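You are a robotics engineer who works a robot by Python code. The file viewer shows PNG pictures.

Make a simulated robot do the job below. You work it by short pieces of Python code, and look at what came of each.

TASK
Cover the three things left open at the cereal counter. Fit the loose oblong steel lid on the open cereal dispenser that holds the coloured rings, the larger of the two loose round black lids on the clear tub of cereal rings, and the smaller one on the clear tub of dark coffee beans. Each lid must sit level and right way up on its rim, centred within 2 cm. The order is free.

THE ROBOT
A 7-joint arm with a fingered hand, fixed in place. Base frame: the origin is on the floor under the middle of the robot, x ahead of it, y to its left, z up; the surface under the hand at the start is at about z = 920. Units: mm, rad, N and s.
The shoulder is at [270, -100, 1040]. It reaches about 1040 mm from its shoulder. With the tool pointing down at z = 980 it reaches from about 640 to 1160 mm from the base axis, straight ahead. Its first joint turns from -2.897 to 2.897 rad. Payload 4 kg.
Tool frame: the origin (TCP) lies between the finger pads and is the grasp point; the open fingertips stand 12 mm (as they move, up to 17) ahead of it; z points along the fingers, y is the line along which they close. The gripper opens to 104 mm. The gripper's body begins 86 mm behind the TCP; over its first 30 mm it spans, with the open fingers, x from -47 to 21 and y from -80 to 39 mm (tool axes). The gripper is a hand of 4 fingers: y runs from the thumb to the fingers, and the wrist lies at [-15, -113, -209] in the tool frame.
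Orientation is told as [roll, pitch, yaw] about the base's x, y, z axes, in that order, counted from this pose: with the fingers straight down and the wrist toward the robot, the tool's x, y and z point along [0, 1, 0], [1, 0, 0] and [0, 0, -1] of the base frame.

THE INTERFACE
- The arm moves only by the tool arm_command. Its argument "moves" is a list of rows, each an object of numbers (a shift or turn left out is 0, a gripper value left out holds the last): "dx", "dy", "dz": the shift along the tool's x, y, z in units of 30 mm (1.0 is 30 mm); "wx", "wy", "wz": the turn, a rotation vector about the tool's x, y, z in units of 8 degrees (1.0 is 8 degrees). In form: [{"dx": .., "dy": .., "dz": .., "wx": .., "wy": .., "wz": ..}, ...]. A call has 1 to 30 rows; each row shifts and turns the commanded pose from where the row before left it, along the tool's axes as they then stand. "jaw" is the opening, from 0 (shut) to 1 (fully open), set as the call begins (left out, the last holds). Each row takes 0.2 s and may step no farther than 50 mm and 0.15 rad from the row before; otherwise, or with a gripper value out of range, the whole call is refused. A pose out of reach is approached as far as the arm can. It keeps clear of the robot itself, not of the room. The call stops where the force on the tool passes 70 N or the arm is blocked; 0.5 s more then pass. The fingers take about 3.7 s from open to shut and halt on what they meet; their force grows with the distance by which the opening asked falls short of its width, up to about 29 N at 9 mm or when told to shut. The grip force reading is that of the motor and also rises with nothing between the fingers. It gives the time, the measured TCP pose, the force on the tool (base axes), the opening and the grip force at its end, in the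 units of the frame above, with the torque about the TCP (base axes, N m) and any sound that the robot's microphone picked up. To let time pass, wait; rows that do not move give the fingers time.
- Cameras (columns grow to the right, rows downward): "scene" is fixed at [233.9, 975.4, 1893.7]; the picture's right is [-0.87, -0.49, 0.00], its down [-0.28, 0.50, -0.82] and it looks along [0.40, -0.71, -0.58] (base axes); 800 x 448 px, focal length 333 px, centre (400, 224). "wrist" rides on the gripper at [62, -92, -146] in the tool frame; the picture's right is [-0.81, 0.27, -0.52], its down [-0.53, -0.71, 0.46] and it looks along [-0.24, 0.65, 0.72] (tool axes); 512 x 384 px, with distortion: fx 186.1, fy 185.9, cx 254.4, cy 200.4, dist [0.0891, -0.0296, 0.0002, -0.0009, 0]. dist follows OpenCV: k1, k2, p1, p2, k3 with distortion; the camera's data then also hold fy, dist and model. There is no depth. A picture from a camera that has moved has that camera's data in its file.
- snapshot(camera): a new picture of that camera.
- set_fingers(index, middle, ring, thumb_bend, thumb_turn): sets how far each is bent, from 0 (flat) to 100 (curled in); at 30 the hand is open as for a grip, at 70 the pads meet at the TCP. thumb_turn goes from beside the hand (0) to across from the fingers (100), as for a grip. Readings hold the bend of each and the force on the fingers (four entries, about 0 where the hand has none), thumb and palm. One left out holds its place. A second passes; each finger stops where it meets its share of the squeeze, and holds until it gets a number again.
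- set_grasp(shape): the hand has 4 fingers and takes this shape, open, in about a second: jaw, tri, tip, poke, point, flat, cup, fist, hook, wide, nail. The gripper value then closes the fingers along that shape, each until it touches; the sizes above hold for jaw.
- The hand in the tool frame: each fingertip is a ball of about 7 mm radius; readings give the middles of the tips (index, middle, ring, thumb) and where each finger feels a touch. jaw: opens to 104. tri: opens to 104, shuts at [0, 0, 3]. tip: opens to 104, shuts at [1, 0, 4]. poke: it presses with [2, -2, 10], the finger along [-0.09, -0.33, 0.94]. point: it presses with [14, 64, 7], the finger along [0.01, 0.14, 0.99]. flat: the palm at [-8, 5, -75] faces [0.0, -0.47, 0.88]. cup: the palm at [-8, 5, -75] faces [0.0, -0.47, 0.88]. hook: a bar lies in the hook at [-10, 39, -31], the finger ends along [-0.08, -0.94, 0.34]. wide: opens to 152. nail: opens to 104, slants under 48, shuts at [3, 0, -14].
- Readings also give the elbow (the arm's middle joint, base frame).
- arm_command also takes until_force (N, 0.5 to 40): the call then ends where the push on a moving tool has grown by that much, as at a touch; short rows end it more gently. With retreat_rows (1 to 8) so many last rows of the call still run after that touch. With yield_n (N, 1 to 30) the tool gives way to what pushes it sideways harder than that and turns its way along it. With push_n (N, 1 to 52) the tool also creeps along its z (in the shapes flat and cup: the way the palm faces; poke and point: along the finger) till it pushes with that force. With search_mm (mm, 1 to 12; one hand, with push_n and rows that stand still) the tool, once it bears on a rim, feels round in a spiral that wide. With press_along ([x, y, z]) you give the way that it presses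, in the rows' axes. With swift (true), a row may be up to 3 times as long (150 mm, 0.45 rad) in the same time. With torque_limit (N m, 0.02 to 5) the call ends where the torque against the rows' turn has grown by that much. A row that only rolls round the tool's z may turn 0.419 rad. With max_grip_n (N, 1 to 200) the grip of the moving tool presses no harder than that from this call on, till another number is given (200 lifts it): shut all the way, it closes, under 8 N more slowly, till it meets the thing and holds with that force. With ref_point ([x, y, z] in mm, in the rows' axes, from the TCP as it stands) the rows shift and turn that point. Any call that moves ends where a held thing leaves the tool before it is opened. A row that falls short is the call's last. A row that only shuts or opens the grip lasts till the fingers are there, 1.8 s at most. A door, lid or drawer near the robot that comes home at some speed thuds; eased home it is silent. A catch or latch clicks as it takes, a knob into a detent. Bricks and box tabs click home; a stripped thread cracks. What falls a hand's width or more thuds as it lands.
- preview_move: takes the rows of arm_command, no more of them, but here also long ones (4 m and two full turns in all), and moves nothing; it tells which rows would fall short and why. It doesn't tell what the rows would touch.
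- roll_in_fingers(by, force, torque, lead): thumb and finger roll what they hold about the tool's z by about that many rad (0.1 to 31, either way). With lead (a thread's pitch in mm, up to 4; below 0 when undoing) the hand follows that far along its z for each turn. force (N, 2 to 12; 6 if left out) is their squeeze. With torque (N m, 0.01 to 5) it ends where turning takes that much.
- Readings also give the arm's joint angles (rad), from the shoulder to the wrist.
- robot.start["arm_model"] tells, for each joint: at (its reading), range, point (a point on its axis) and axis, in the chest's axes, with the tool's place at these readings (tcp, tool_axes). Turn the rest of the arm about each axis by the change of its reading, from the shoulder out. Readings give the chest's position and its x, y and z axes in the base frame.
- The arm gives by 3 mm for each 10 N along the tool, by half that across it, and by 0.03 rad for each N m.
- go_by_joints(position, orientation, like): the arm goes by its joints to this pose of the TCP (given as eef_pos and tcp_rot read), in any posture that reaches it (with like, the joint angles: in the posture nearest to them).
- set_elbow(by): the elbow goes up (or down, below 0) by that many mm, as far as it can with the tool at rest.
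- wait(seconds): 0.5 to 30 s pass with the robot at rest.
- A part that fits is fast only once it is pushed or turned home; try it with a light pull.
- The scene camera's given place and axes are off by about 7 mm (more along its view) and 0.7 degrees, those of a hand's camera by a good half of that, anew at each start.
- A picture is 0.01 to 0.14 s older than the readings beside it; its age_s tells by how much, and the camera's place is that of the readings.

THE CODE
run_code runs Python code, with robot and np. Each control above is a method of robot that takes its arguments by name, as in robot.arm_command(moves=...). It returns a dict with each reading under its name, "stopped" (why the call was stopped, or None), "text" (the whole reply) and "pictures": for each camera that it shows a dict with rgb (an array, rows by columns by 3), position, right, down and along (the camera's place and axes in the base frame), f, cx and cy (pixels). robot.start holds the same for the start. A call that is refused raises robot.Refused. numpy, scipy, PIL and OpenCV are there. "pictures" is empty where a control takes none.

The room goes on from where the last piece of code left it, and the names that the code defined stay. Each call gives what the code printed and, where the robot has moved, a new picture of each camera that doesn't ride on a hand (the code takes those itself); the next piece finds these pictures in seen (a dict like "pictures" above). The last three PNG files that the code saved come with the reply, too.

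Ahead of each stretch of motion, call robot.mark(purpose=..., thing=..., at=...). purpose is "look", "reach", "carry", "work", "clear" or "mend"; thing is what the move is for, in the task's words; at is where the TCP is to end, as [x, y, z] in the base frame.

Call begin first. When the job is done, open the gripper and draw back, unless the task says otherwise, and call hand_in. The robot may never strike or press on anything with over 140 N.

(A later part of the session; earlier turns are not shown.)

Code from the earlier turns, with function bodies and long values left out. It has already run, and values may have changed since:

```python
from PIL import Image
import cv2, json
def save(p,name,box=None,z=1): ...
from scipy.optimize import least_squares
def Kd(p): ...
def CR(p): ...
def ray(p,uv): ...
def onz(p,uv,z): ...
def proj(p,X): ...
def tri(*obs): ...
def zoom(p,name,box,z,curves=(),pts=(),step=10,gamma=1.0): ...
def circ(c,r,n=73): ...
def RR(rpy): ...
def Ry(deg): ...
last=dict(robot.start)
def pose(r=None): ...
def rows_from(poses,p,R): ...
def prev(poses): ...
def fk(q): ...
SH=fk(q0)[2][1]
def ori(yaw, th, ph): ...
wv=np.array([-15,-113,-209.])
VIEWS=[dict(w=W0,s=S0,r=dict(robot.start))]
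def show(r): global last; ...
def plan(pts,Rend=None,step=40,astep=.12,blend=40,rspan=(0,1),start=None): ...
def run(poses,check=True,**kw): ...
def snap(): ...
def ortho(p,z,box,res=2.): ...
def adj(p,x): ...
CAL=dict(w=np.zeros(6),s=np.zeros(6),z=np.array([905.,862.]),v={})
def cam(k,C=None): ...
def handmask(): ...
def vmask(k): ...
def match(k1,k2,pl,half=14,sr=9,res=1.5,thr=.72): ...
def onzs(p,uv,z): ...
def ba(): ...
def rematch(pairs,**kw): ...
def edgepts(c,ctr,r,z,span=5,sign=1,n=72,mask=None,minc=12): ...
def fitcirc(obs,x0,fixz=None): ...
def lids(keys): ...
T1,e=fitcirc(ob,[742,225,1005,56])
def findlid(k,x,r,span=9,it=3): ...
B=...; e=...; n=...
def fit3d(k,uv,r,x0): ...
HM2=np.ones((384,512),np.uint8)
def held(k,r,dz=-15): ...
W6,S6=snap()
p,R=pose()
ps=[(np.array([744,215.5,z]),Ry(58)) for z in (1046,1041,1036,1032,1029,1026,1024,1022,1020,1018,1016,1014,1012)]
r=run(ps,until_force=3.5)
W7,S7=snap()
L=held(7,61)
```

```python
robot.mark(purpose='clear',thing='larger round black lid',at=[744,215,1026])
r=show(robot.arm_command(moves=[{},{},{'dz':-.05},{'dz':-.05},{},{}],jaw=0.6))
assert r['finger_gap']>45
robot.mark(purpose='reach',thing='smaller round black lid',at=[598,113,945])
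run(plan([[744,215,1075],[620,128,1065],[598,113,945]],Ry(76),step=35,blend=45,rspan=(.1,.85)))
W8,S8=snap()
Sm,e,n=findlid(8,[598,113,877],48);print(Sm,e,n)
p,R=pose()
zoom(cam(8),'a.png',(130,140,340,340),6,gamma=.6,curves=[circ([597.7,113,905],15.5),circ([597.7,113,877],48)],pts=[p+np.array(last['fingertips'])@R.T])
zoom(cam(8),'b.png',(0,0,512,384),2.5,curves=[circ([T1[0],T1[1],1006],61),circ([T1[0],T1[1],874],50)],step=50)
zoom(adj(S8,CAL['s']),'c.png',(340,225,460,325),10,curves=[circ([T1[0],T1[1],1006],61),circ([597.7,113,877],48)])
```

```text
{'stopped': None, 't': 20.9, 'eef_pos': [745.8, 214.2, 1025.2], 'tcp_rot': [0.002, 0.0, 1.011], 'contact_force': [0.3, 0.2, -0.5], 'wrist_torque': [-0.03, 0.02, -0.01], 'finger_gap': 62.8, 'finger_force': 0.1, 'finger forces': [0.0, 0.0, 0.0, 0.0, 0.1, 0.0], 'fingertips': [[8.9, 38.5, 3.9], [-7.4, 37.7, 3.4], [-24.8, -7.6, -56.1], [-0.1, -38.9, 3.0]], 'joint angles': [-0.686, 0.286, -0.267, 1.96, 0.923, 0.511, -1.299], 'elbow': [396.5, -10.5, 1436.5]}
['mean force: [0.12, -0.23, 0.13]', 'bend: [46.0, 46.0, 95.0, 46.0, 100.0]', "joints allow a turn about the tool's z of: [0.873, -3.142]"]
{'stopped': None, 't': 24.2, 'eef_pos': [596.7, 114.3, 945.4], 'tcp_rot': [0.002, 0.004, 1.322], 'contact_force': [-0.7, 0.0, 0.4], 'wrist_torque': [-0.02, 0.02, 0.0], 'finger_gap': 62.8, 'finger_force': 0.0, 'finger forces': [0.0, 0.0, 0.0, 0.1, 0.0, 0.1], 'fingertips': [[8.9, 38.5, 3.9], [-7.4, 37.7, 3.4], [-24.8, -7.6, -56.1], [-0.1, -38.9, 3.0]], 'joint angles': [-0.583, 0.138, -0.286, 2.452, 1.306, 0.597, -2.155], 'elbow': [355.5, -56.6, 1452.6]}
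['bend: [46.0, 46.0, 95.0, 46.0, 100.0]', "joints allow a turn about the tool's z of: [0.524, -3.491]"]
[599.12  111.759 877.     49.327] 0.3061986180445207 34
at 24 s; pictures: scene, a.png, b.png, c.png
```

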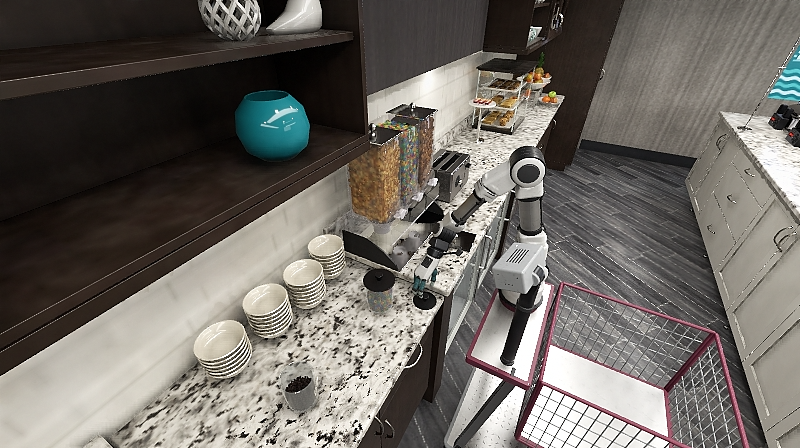

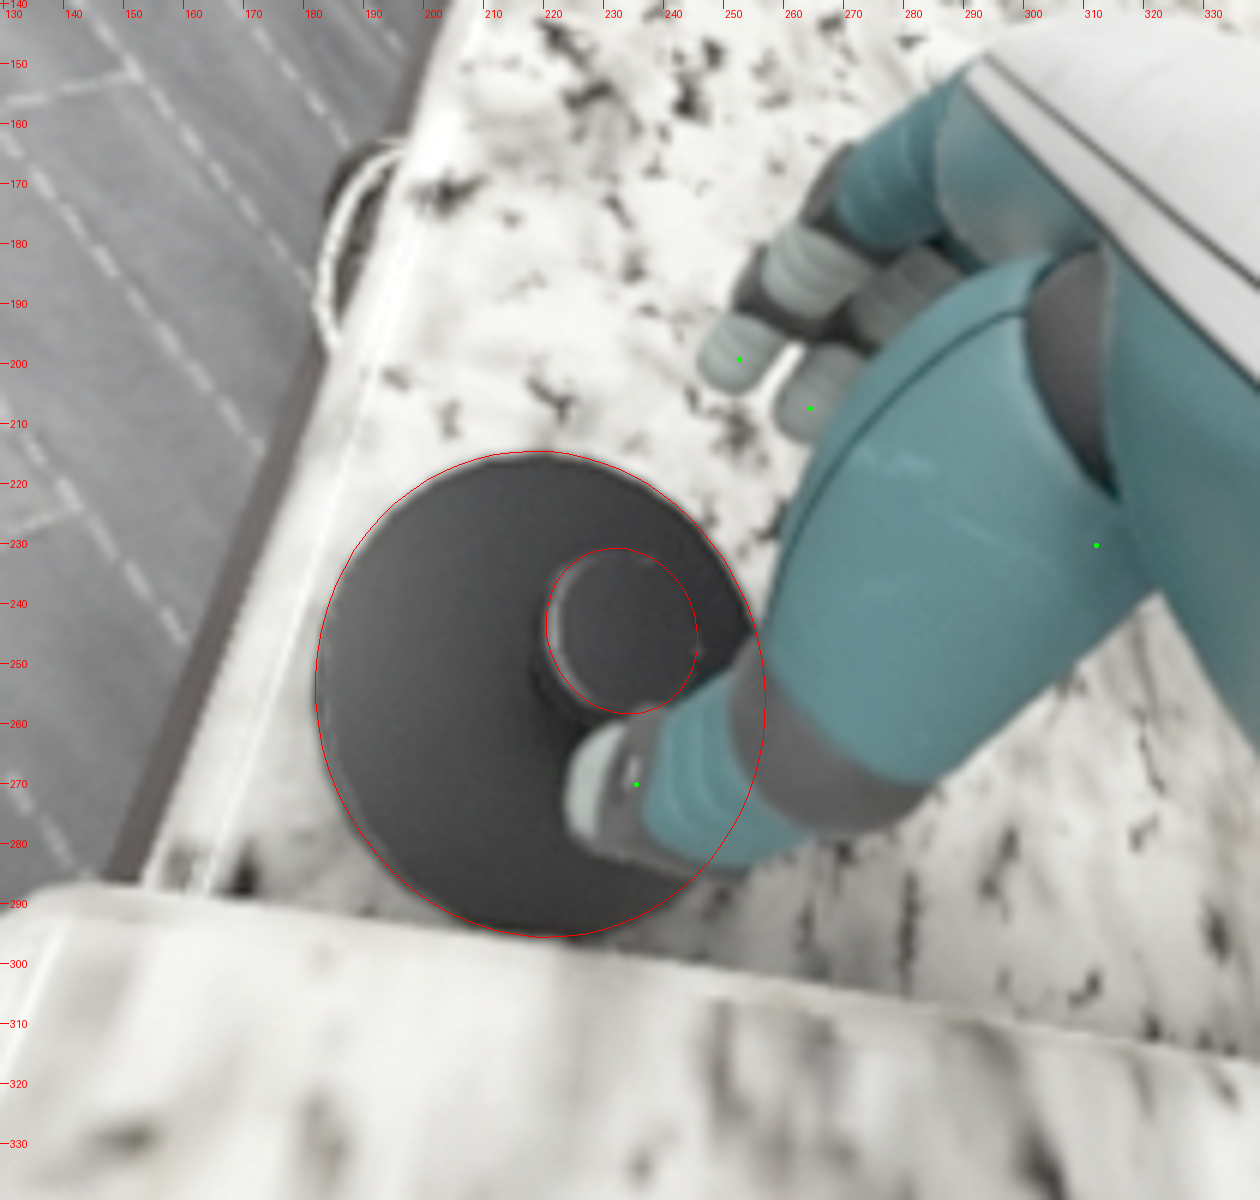

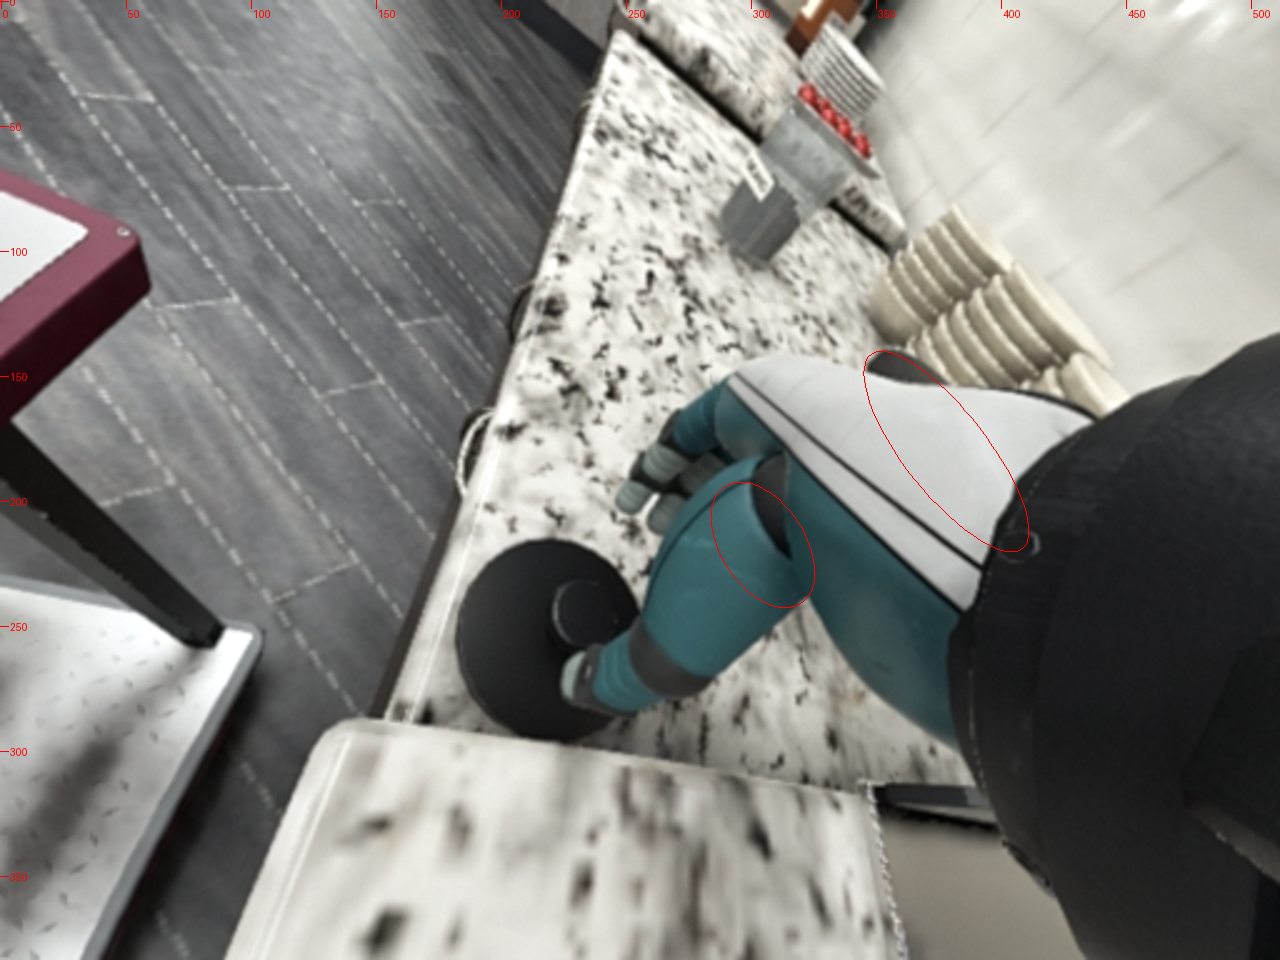

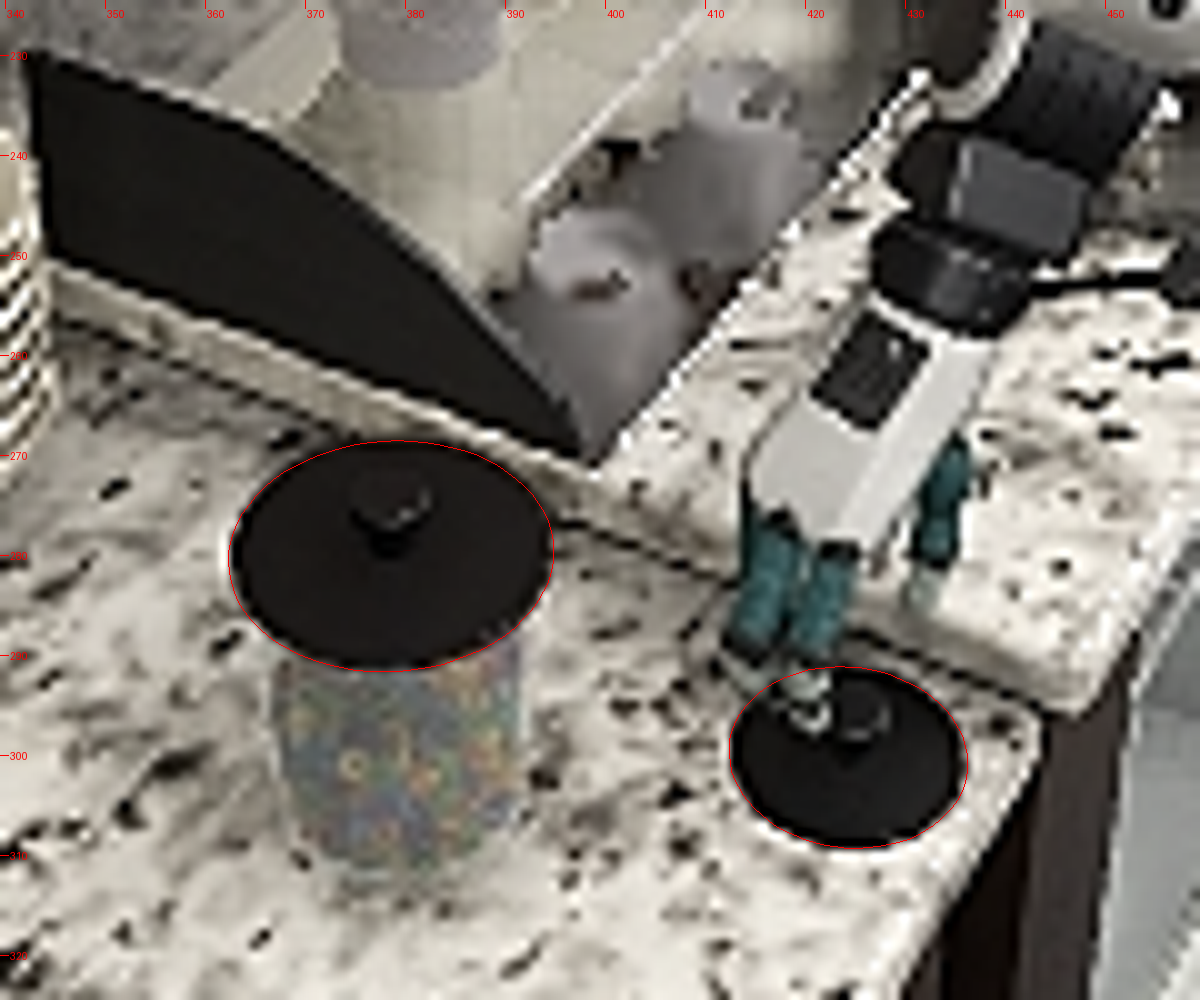

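```python
print('step edge',onz(cam(8),(230,297.5),916),onz(cam(8),(280,305),916))
cs=[(289,364),(292,362),(279.5,375),(295,392.3),(298.5,391.3),(306,386),(311,378),(288,392.5),(281,386),(310,367)]
cands=[fitcirc([('s',cs)],[742,660,z,45],z)[0] for z in (985,1000,1015)];print(cands)
ims=[]
for k in (1,6,8):
    c=cam(k);u,v=proj(c,[750,652,950])[0].astype(int)
    zoom(c,'t.png',(u-40,v-40,u+40,v+40),6,curves=[]); a=np.array(Image.open('t.png'))
    zoom(c,'t.png',(u-40,v-40,u+40,v+40),6,curves=[circ(x,x[3]) for x in cands[1:2]]+[circ([cands[1][0],cands[1][1],873],43)]); ims.append(np.vstack([a,np.array(Image.open('t.png'))]))
import os; os.remove('t.png')
Image.fromarray(np.hstack(ims)).save('b.png')
robot.mark(purpose='reach',thing='smaller round black lid',at=[598,113,900])
r=run(plan([[598,113,900]],Ry(76),step=15),until_force=6,jaw=0.46)
W9,S9=snap()
Sm,e,n=findlid(9,[598,113,877],48);print(Sm,e,n)
p,R=pose()
if r['stopped'] is None and np.linalg.norm(Sm[:2]-p[:2])<4.5 and n>12:
    show(robot.arm_command(moves=[{}],jaw=0.0,max_grip_n=15))
    snap(); held(len(VIEWS)-1,48)
p,R=pose()
zoom(cam(len(VIEWS)-1),'a.png',(130,140,340,340),6,gamma=.6,curves=[circ(Sm,48)],pts=[p+np.array(last['fingertips'])@R.T])
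```

```text
step edge [597.18   59.898 916.   ] [653.22   60.449 916.   ]
[array([757.409, 648.235, 985.   ,  47.281]), array([ 748.894,  653.53 , 1000.   ,   46.5  ]), array([ 740.379,  658.824, 1015.   ,   45.719])]
{'stopped': None, 't': 26.5, 'eef_pos': [599.3, 113.8, 900.0], 'tcp_rot': [-0.003, -0.002, 1.332], 'contact_force': [0.2, 0.0, -0.1], 'wrist_torque': [0.01, 0.01, -0.02], 'finger_gap': 46.9, 'finger_force': 0.0, 'finger forces': [0.1, 0.0, 0.1, 0.0, 0.0, 0.0], 'fingertips': [[8.4, 30.9, 4.5], [-8.4, 30.8, 4.0], [-24.8, -7.6, -56.1], [0.0, -30.6, 2.9]], 'joint angles': [-0.597, 0.265, -0.316, 2.484, 1.546, 0.621, -2.442], 'elbow': [395.8, -29.6, 1437.1]}
['bend: [52.0, 52.0, 95.0, 52.0, 100.0]', "joints allow a turn about the tool's z of: [0.175, -3.665]"]
[598.619 110.91  877.     49.125] 0.19300672928492693 25
{'stopped': None, 't': 28.2, 'eef_pos': [599.1, 113.9, 899.9], 'tcp_rot': [-0.003, -0.002, 1.332], 'contact_force': [0.0, 0.3, -0.2], 'wrist_torque': [-0.01, -0.02, 0.0], 'finger_gap': 20.8, 'finger_force': 14.1, 'finger forces': [6.1, 5.3, 0.0, 0.0, 12.6, 0.0], 'fingertips': [[8.2, 12.8, 3.1], [-8.9, 17.0, 2.8], [-25.1, -6.2, -60.8], [0.9, -13.5, 1.2]], 'joint angles': [-0.597, 0.265, -0.316, 2.484, 1.546, 0.621, -2.442], 'elbow': [395.8, -29.6, 1437.1]}
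['mean force: [-0.02, 0.0, -0.02]', 'bend: [66.0, 63.0, 98.0, 63.0, 100.0]', 'touch: [[7.1, 14.3, -3.3], [-6.5, 13.4, -0.4], -, [1.4, -12.0, -3.1]]', "joints allow a turn about the tool's z of: [0.175, -3.665]"]
held: centre [596.212 104.258 915.761] rel [-2.888 -9.642 15.861] normal xy [-0.212  0.134] err 0.87 77
at 28 s; pictures: scene, b.png, a.png
```

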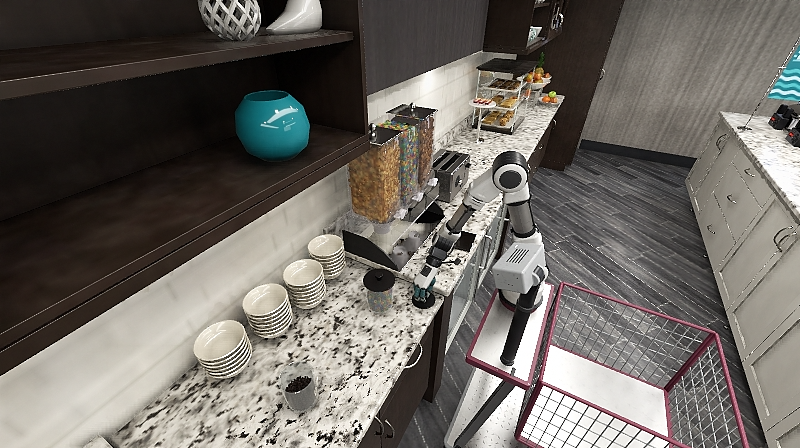

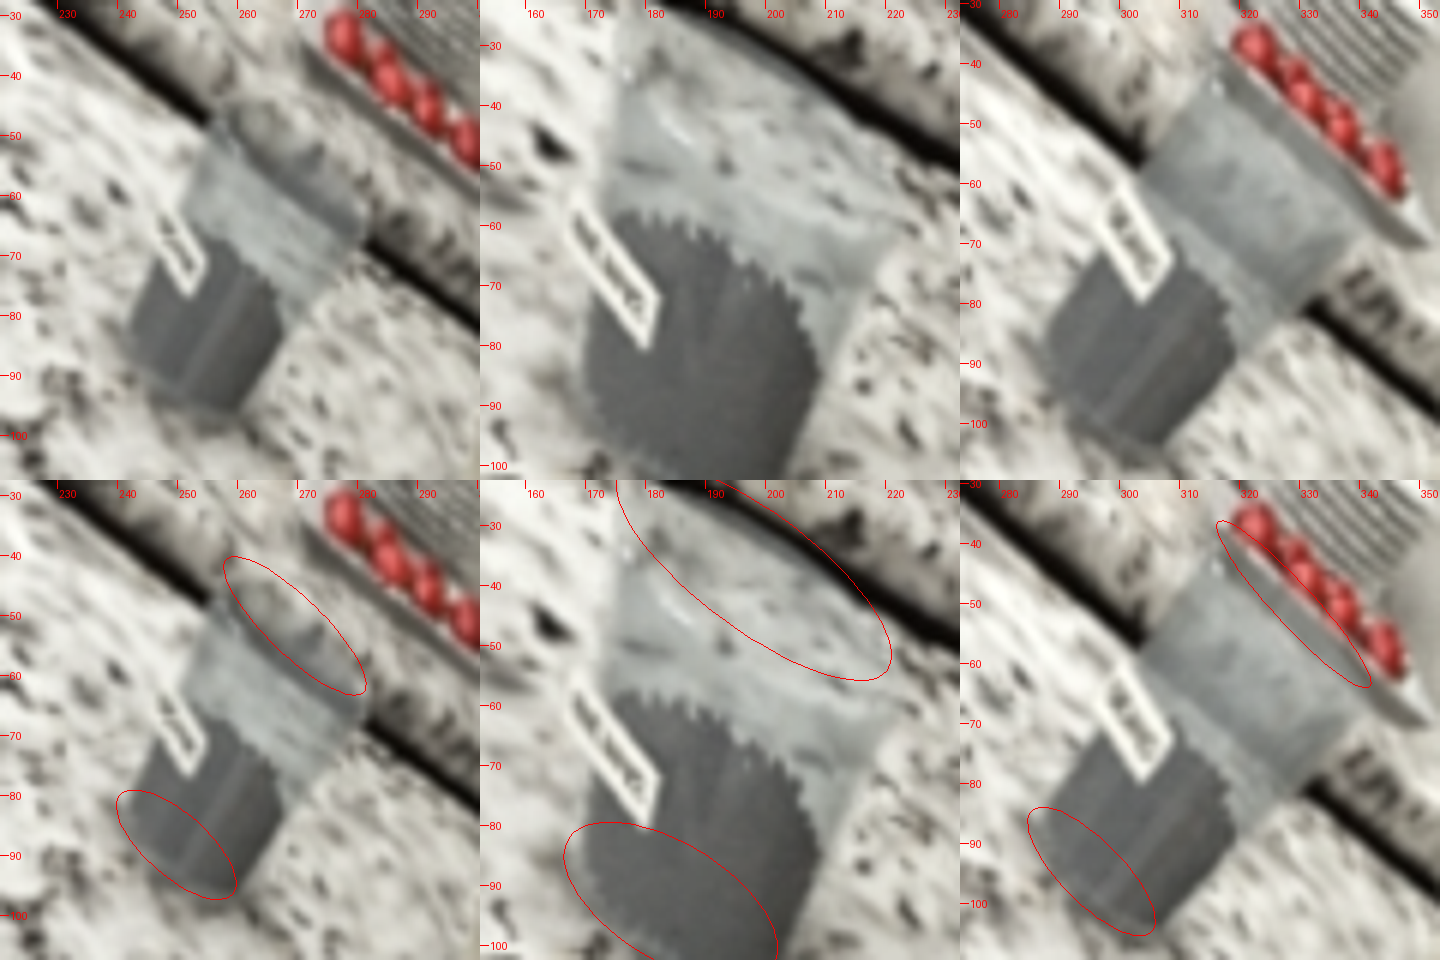

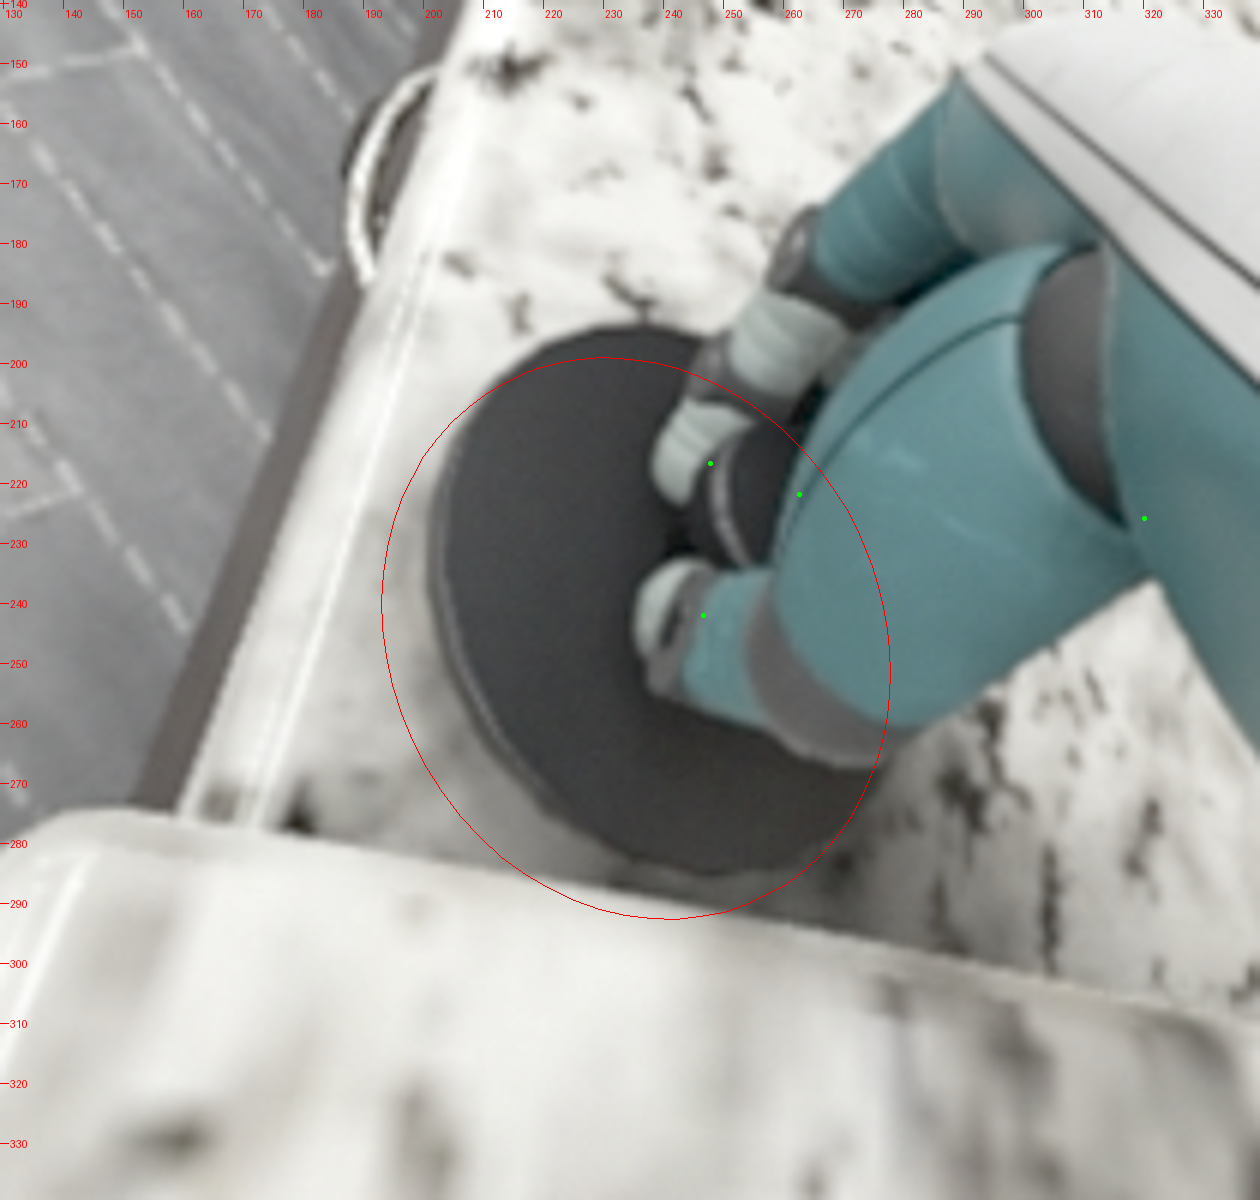

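```python
k=len(VIEWS)-1
uv=[(246,195),(235,193.3),(222,196),(211,203),(204,214),(201,230),(202.5,245),(207,259),(215,271),(228,281),(245,285.3),(258,284),(270,278),(277,268)]
y,e=fit3d(k,uv,48,[600,114,884]); p,R=pose(); print(y,e,y[:3]-p)
def circ3(y,r,h=0):
    n=np.array([y[3],y[4],1.]);n/=np.linalg.norm(n);a=np.cross(n,[1,0,0]);a/=np.linalg.norm(a);b=np.cross(n,a);t=np.linspace(0,2*np.pi,73)[:,None]
    return y[:3]+n*h+r*(a*np.cos(t)+b*np.sin(t))
zoom(cam(k),'a.png',(170,170,300,310),8,gamma=.6,curves=[circ3(y,48),circ3(y,15,28)])
zoom(adj(VIEWS[k]['s'],CAL['s']),'c.png',(395,270,455,325),14,gamma=.6,curves=[circ3(y,48)])
T2=fitcirc([('s',cs)],[742,660,988,45],988)[0];print(T2)
ims=[]
for kk in (1,6,8):
    c=cam(kk);u,v=proj(c,[750,652,940])[0].astype(int)
    zoom(c,'t.png',(u-40,v-50,u+40,v+50),6,curves=[circ(T2,T2[3]),circ([T2[0],T2[1],873],44)]); ims.append(np.array(Image.open('t.png')))
os.remove('t.png');Image.fromarray(np.hstack(ims)).save('b.png')
```

```text
[601.541 116.208 882.75    0.037  -0.018] 0.2547757804018968 [  2.441   2.308 -17.15 ]
[755.706 649.294 988.     47.125]
at 28 s; pictures: a.png, c.png, b.png
```

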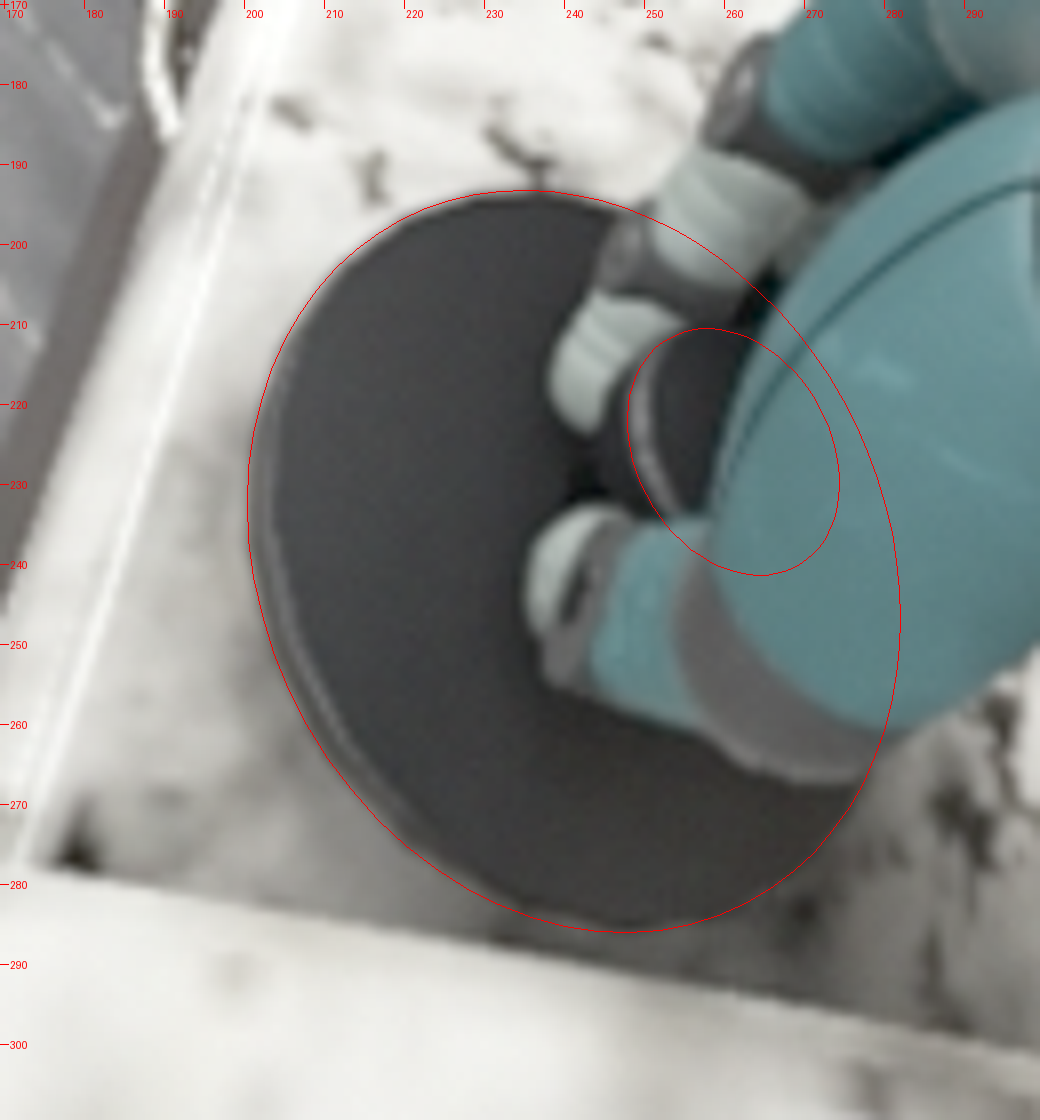

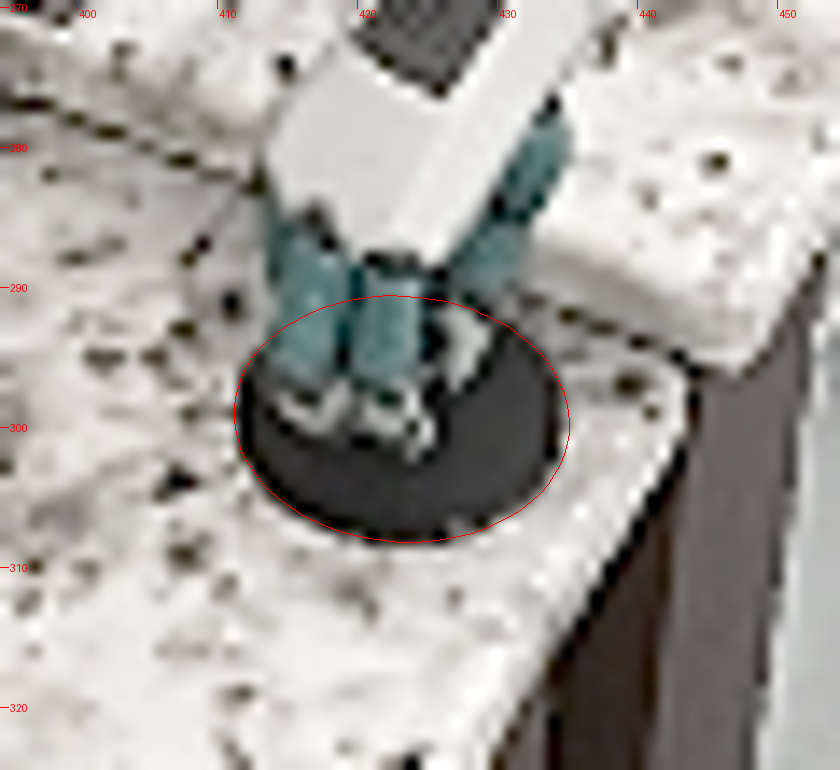

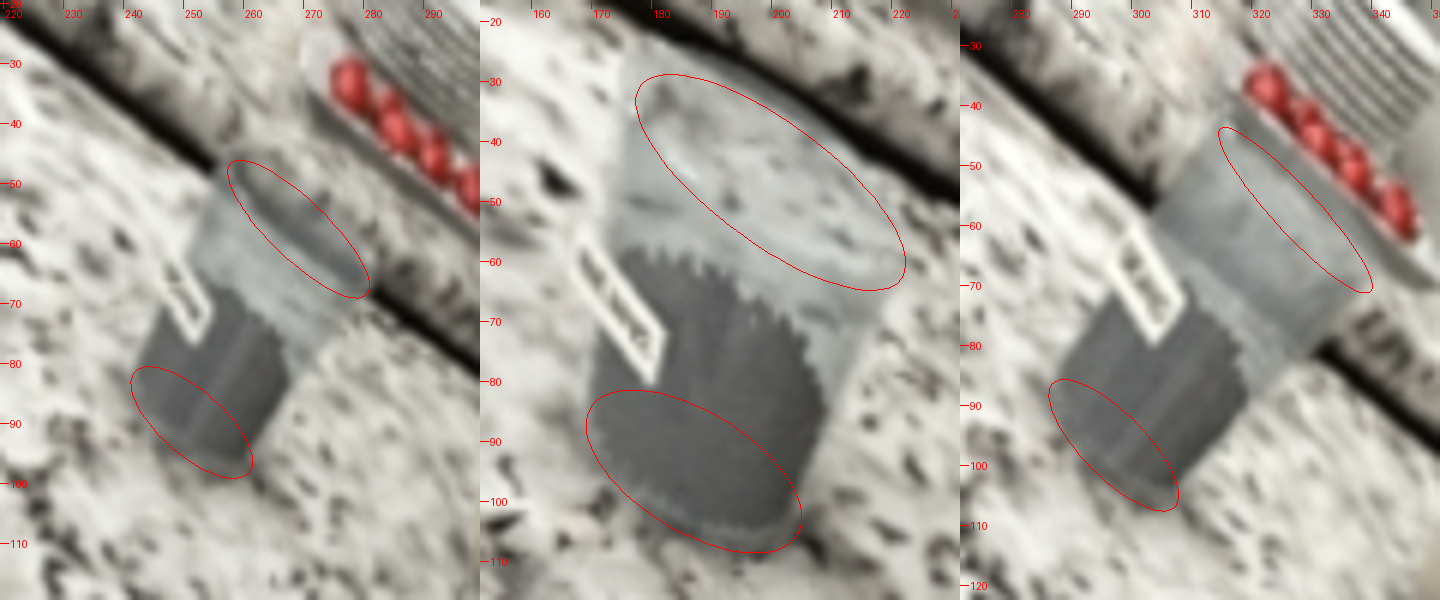

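```python
T2=fitcirc([('s',cs)],[742,660,990,45],990)[0];print(T2, 'shelf corner',[onz(cam('s'),(368,150),z) for z in (1400,1450)])
p,R=pose(); offS=R.T@(y[:3]-p); Rp=Ry(60); tgt=T2[:3]+[0,0,3]-Rp@offS; print(tgt)
robot.mark(purpose='carry',thing='smaller round black lid',at=[float(tgt[0]),float(tgt[1]),1048])
run(plan([[601,125,1068],[tgt[0],tgt[1],1048]],Rp,step=42,blend=110,rspan=(.15,1)))
Wn,Sn=snap(); k=len(VIEWS)-1
p,R=pose()
zoom(cam(k),'a.png',(140,170,300,330),8,gamma=.7)
zoom(cam(k),'b.png',(140,170,300,330),8,gamma=.7,curves=[circ(T2,T2[3]),circ([T2[0],T2[1],873],44),circ(p+R@offS,48)])
zoom(adj(Sn,CAL['s']),'c.png',(255,325,345,420),11,curves=[circ(T2,T2[3]),circ([T2[0],T2[1],873],44),circ(p+R@offS,48)])
```

```text
[754.57  650.    990.     47.021] shelf corner [array([ 926.132,  -16.427, 1400.   ]), array([ 856.878,   83.297, 1450.   ])]
[ 751.641  648.475 1010.161]
would fall short: row 19 (row 19: the arm is stretched; short by 5.0 mm and 0.0 rad; no clear posture reaches the last pose from here; it does with the tool turned by [0.506, 0.14, 0.0] rad about the base axes)
fingertips at the last pose, as now bent (base frame): [[753.0, 662.0, 1046.0], [769.0, 657.0, 1046.0], [771.0, 628.0, 1110.0], [746.0, 636.0, 1048.0]]
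Traceback (most recent call last):
  File "code21", line 5, in <module>
    run(plan([[601,125,1068],[tgt[0],tgt[1],1048]],Rp,step=42,blend=110,rspan=(.15,1)))
    ~~~^^^^^^^^^^^^^^^^^^^^^^^^^^^^^^^^^^^^^^^^^^^^^^^^^^^^^^^^^^^^^^^^^^^^^^^^^^^^^^^^
  File "code6", line 31, in run
    if not t.startswith('every row'): print(t); raise RuntimeError('not in reach')
                                                ^^^^^^^^^^^^^^^^^^^^^^^^^^^^^^^^^^
RuntimeError: not in reach
at 28 s; pictures: scene
```

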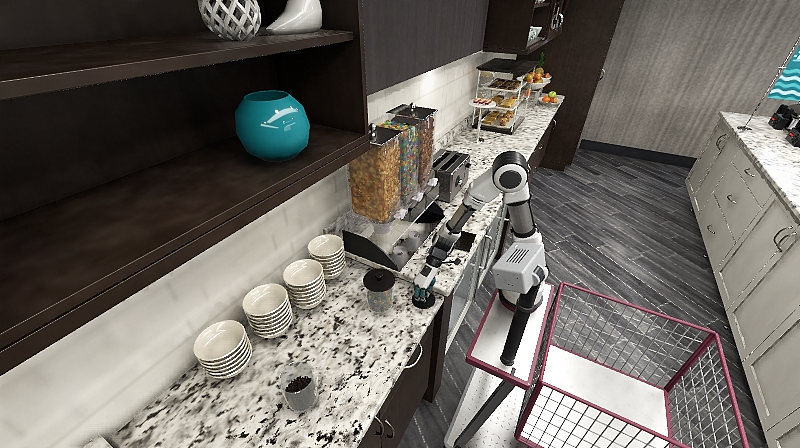

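```python
Rh=ori(50,3,0); Rp=ori(50,1,0); tgt=T2[:3]+[0,0,3]-Rp@offS
print(np.linalg.norm([tgt[0],tgt[1],1038]+Rh@wv-SH),np.linalg.norm(tgt+Rp@wv-SH))
ps=plan([[601,125,1068],[tgt[0],tgt[1],1038]],Rh,step=40,blend=110,rspan=(.15,.9))
t=prev(ps+[(tgt+[0,0,12],ori(50,1.5,0)),(tgt,Rp),(tgt-[0,0,8],Rp)]);print(t)
assert t.startswith('every')
robot.mark(purpose='carry',thing='smaller round black lid',at=[float(tgt[0]),float(tgt[1]),1038])
run(ps)
Wn,Sn=snap(); k=len(VIEWS)-1
p,R=pose()
zoom(cam(k),'a.png',(140,170,300,330),8,gamma=.7)
zoom(cam(k),'b.png',(140,170,300,330),8,gamma=.7,curves=[circ(T2,T2[3]),circ([T2[0],T2[1],873],44),circ(p+R@offS,48)])
zoom(adj(Sn,CAL['s']),'c.png',(255,325,345,420),11,curves=[circ(T2,T2[3]),circ([T2[0],T2[1],873],44),circ(p+R@offS,48)])
```

```text
790.7188504685353 791.9286951865597
every row is in reach
fingertips at the last pose, as now bent (base frame): [[755.0, 662.0, 1000.0], [770.0, 655.0, 1000.0], [766.0, 625.0, 1064.0], [743.0, 638.0, 1002.0]]
{'stopped': None, 't': 33.5, 'eef_pos': [751.3, 645.9, 1038.4], 'tcp_rot': [0.005, -0.054, 0.87], 'contact_force': [-0.6, -0.1, 0.2], 'wrist_torque': [0.02, 0.01, -0.01], 'finger_gap': 18.4, 'finger_force': 14.7, 'finger forces': [8.1, 10.4, 0.0, 0.1, 18.4, 0.1], 'fingertips': [[7.7, 12.2, 3.8], [-8.1, 16.0, 3.0], [-23.8, -4.2, -66.2], [-0.1, -12.2, 1.9]], 'joint angles': [-1.101, 1.044, -0.363, 0.597, 0.291, 0.834, 0.038], 'elbow': [458.0, 234.8, 1220.2]}
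['bend: [68.0, 63.0, 100.0, 63.0, 100.0]', 'touch: [[6.8, 14.3, -3.4], [-6.3, 13.4, 1.9], -, [-1.2, -12.5, -2.0]]', "joints allow a turn about the tool's z of: [0.349, -0.349]"]
at 34 s; pictures: scene, a.png, b.png, c.png
```

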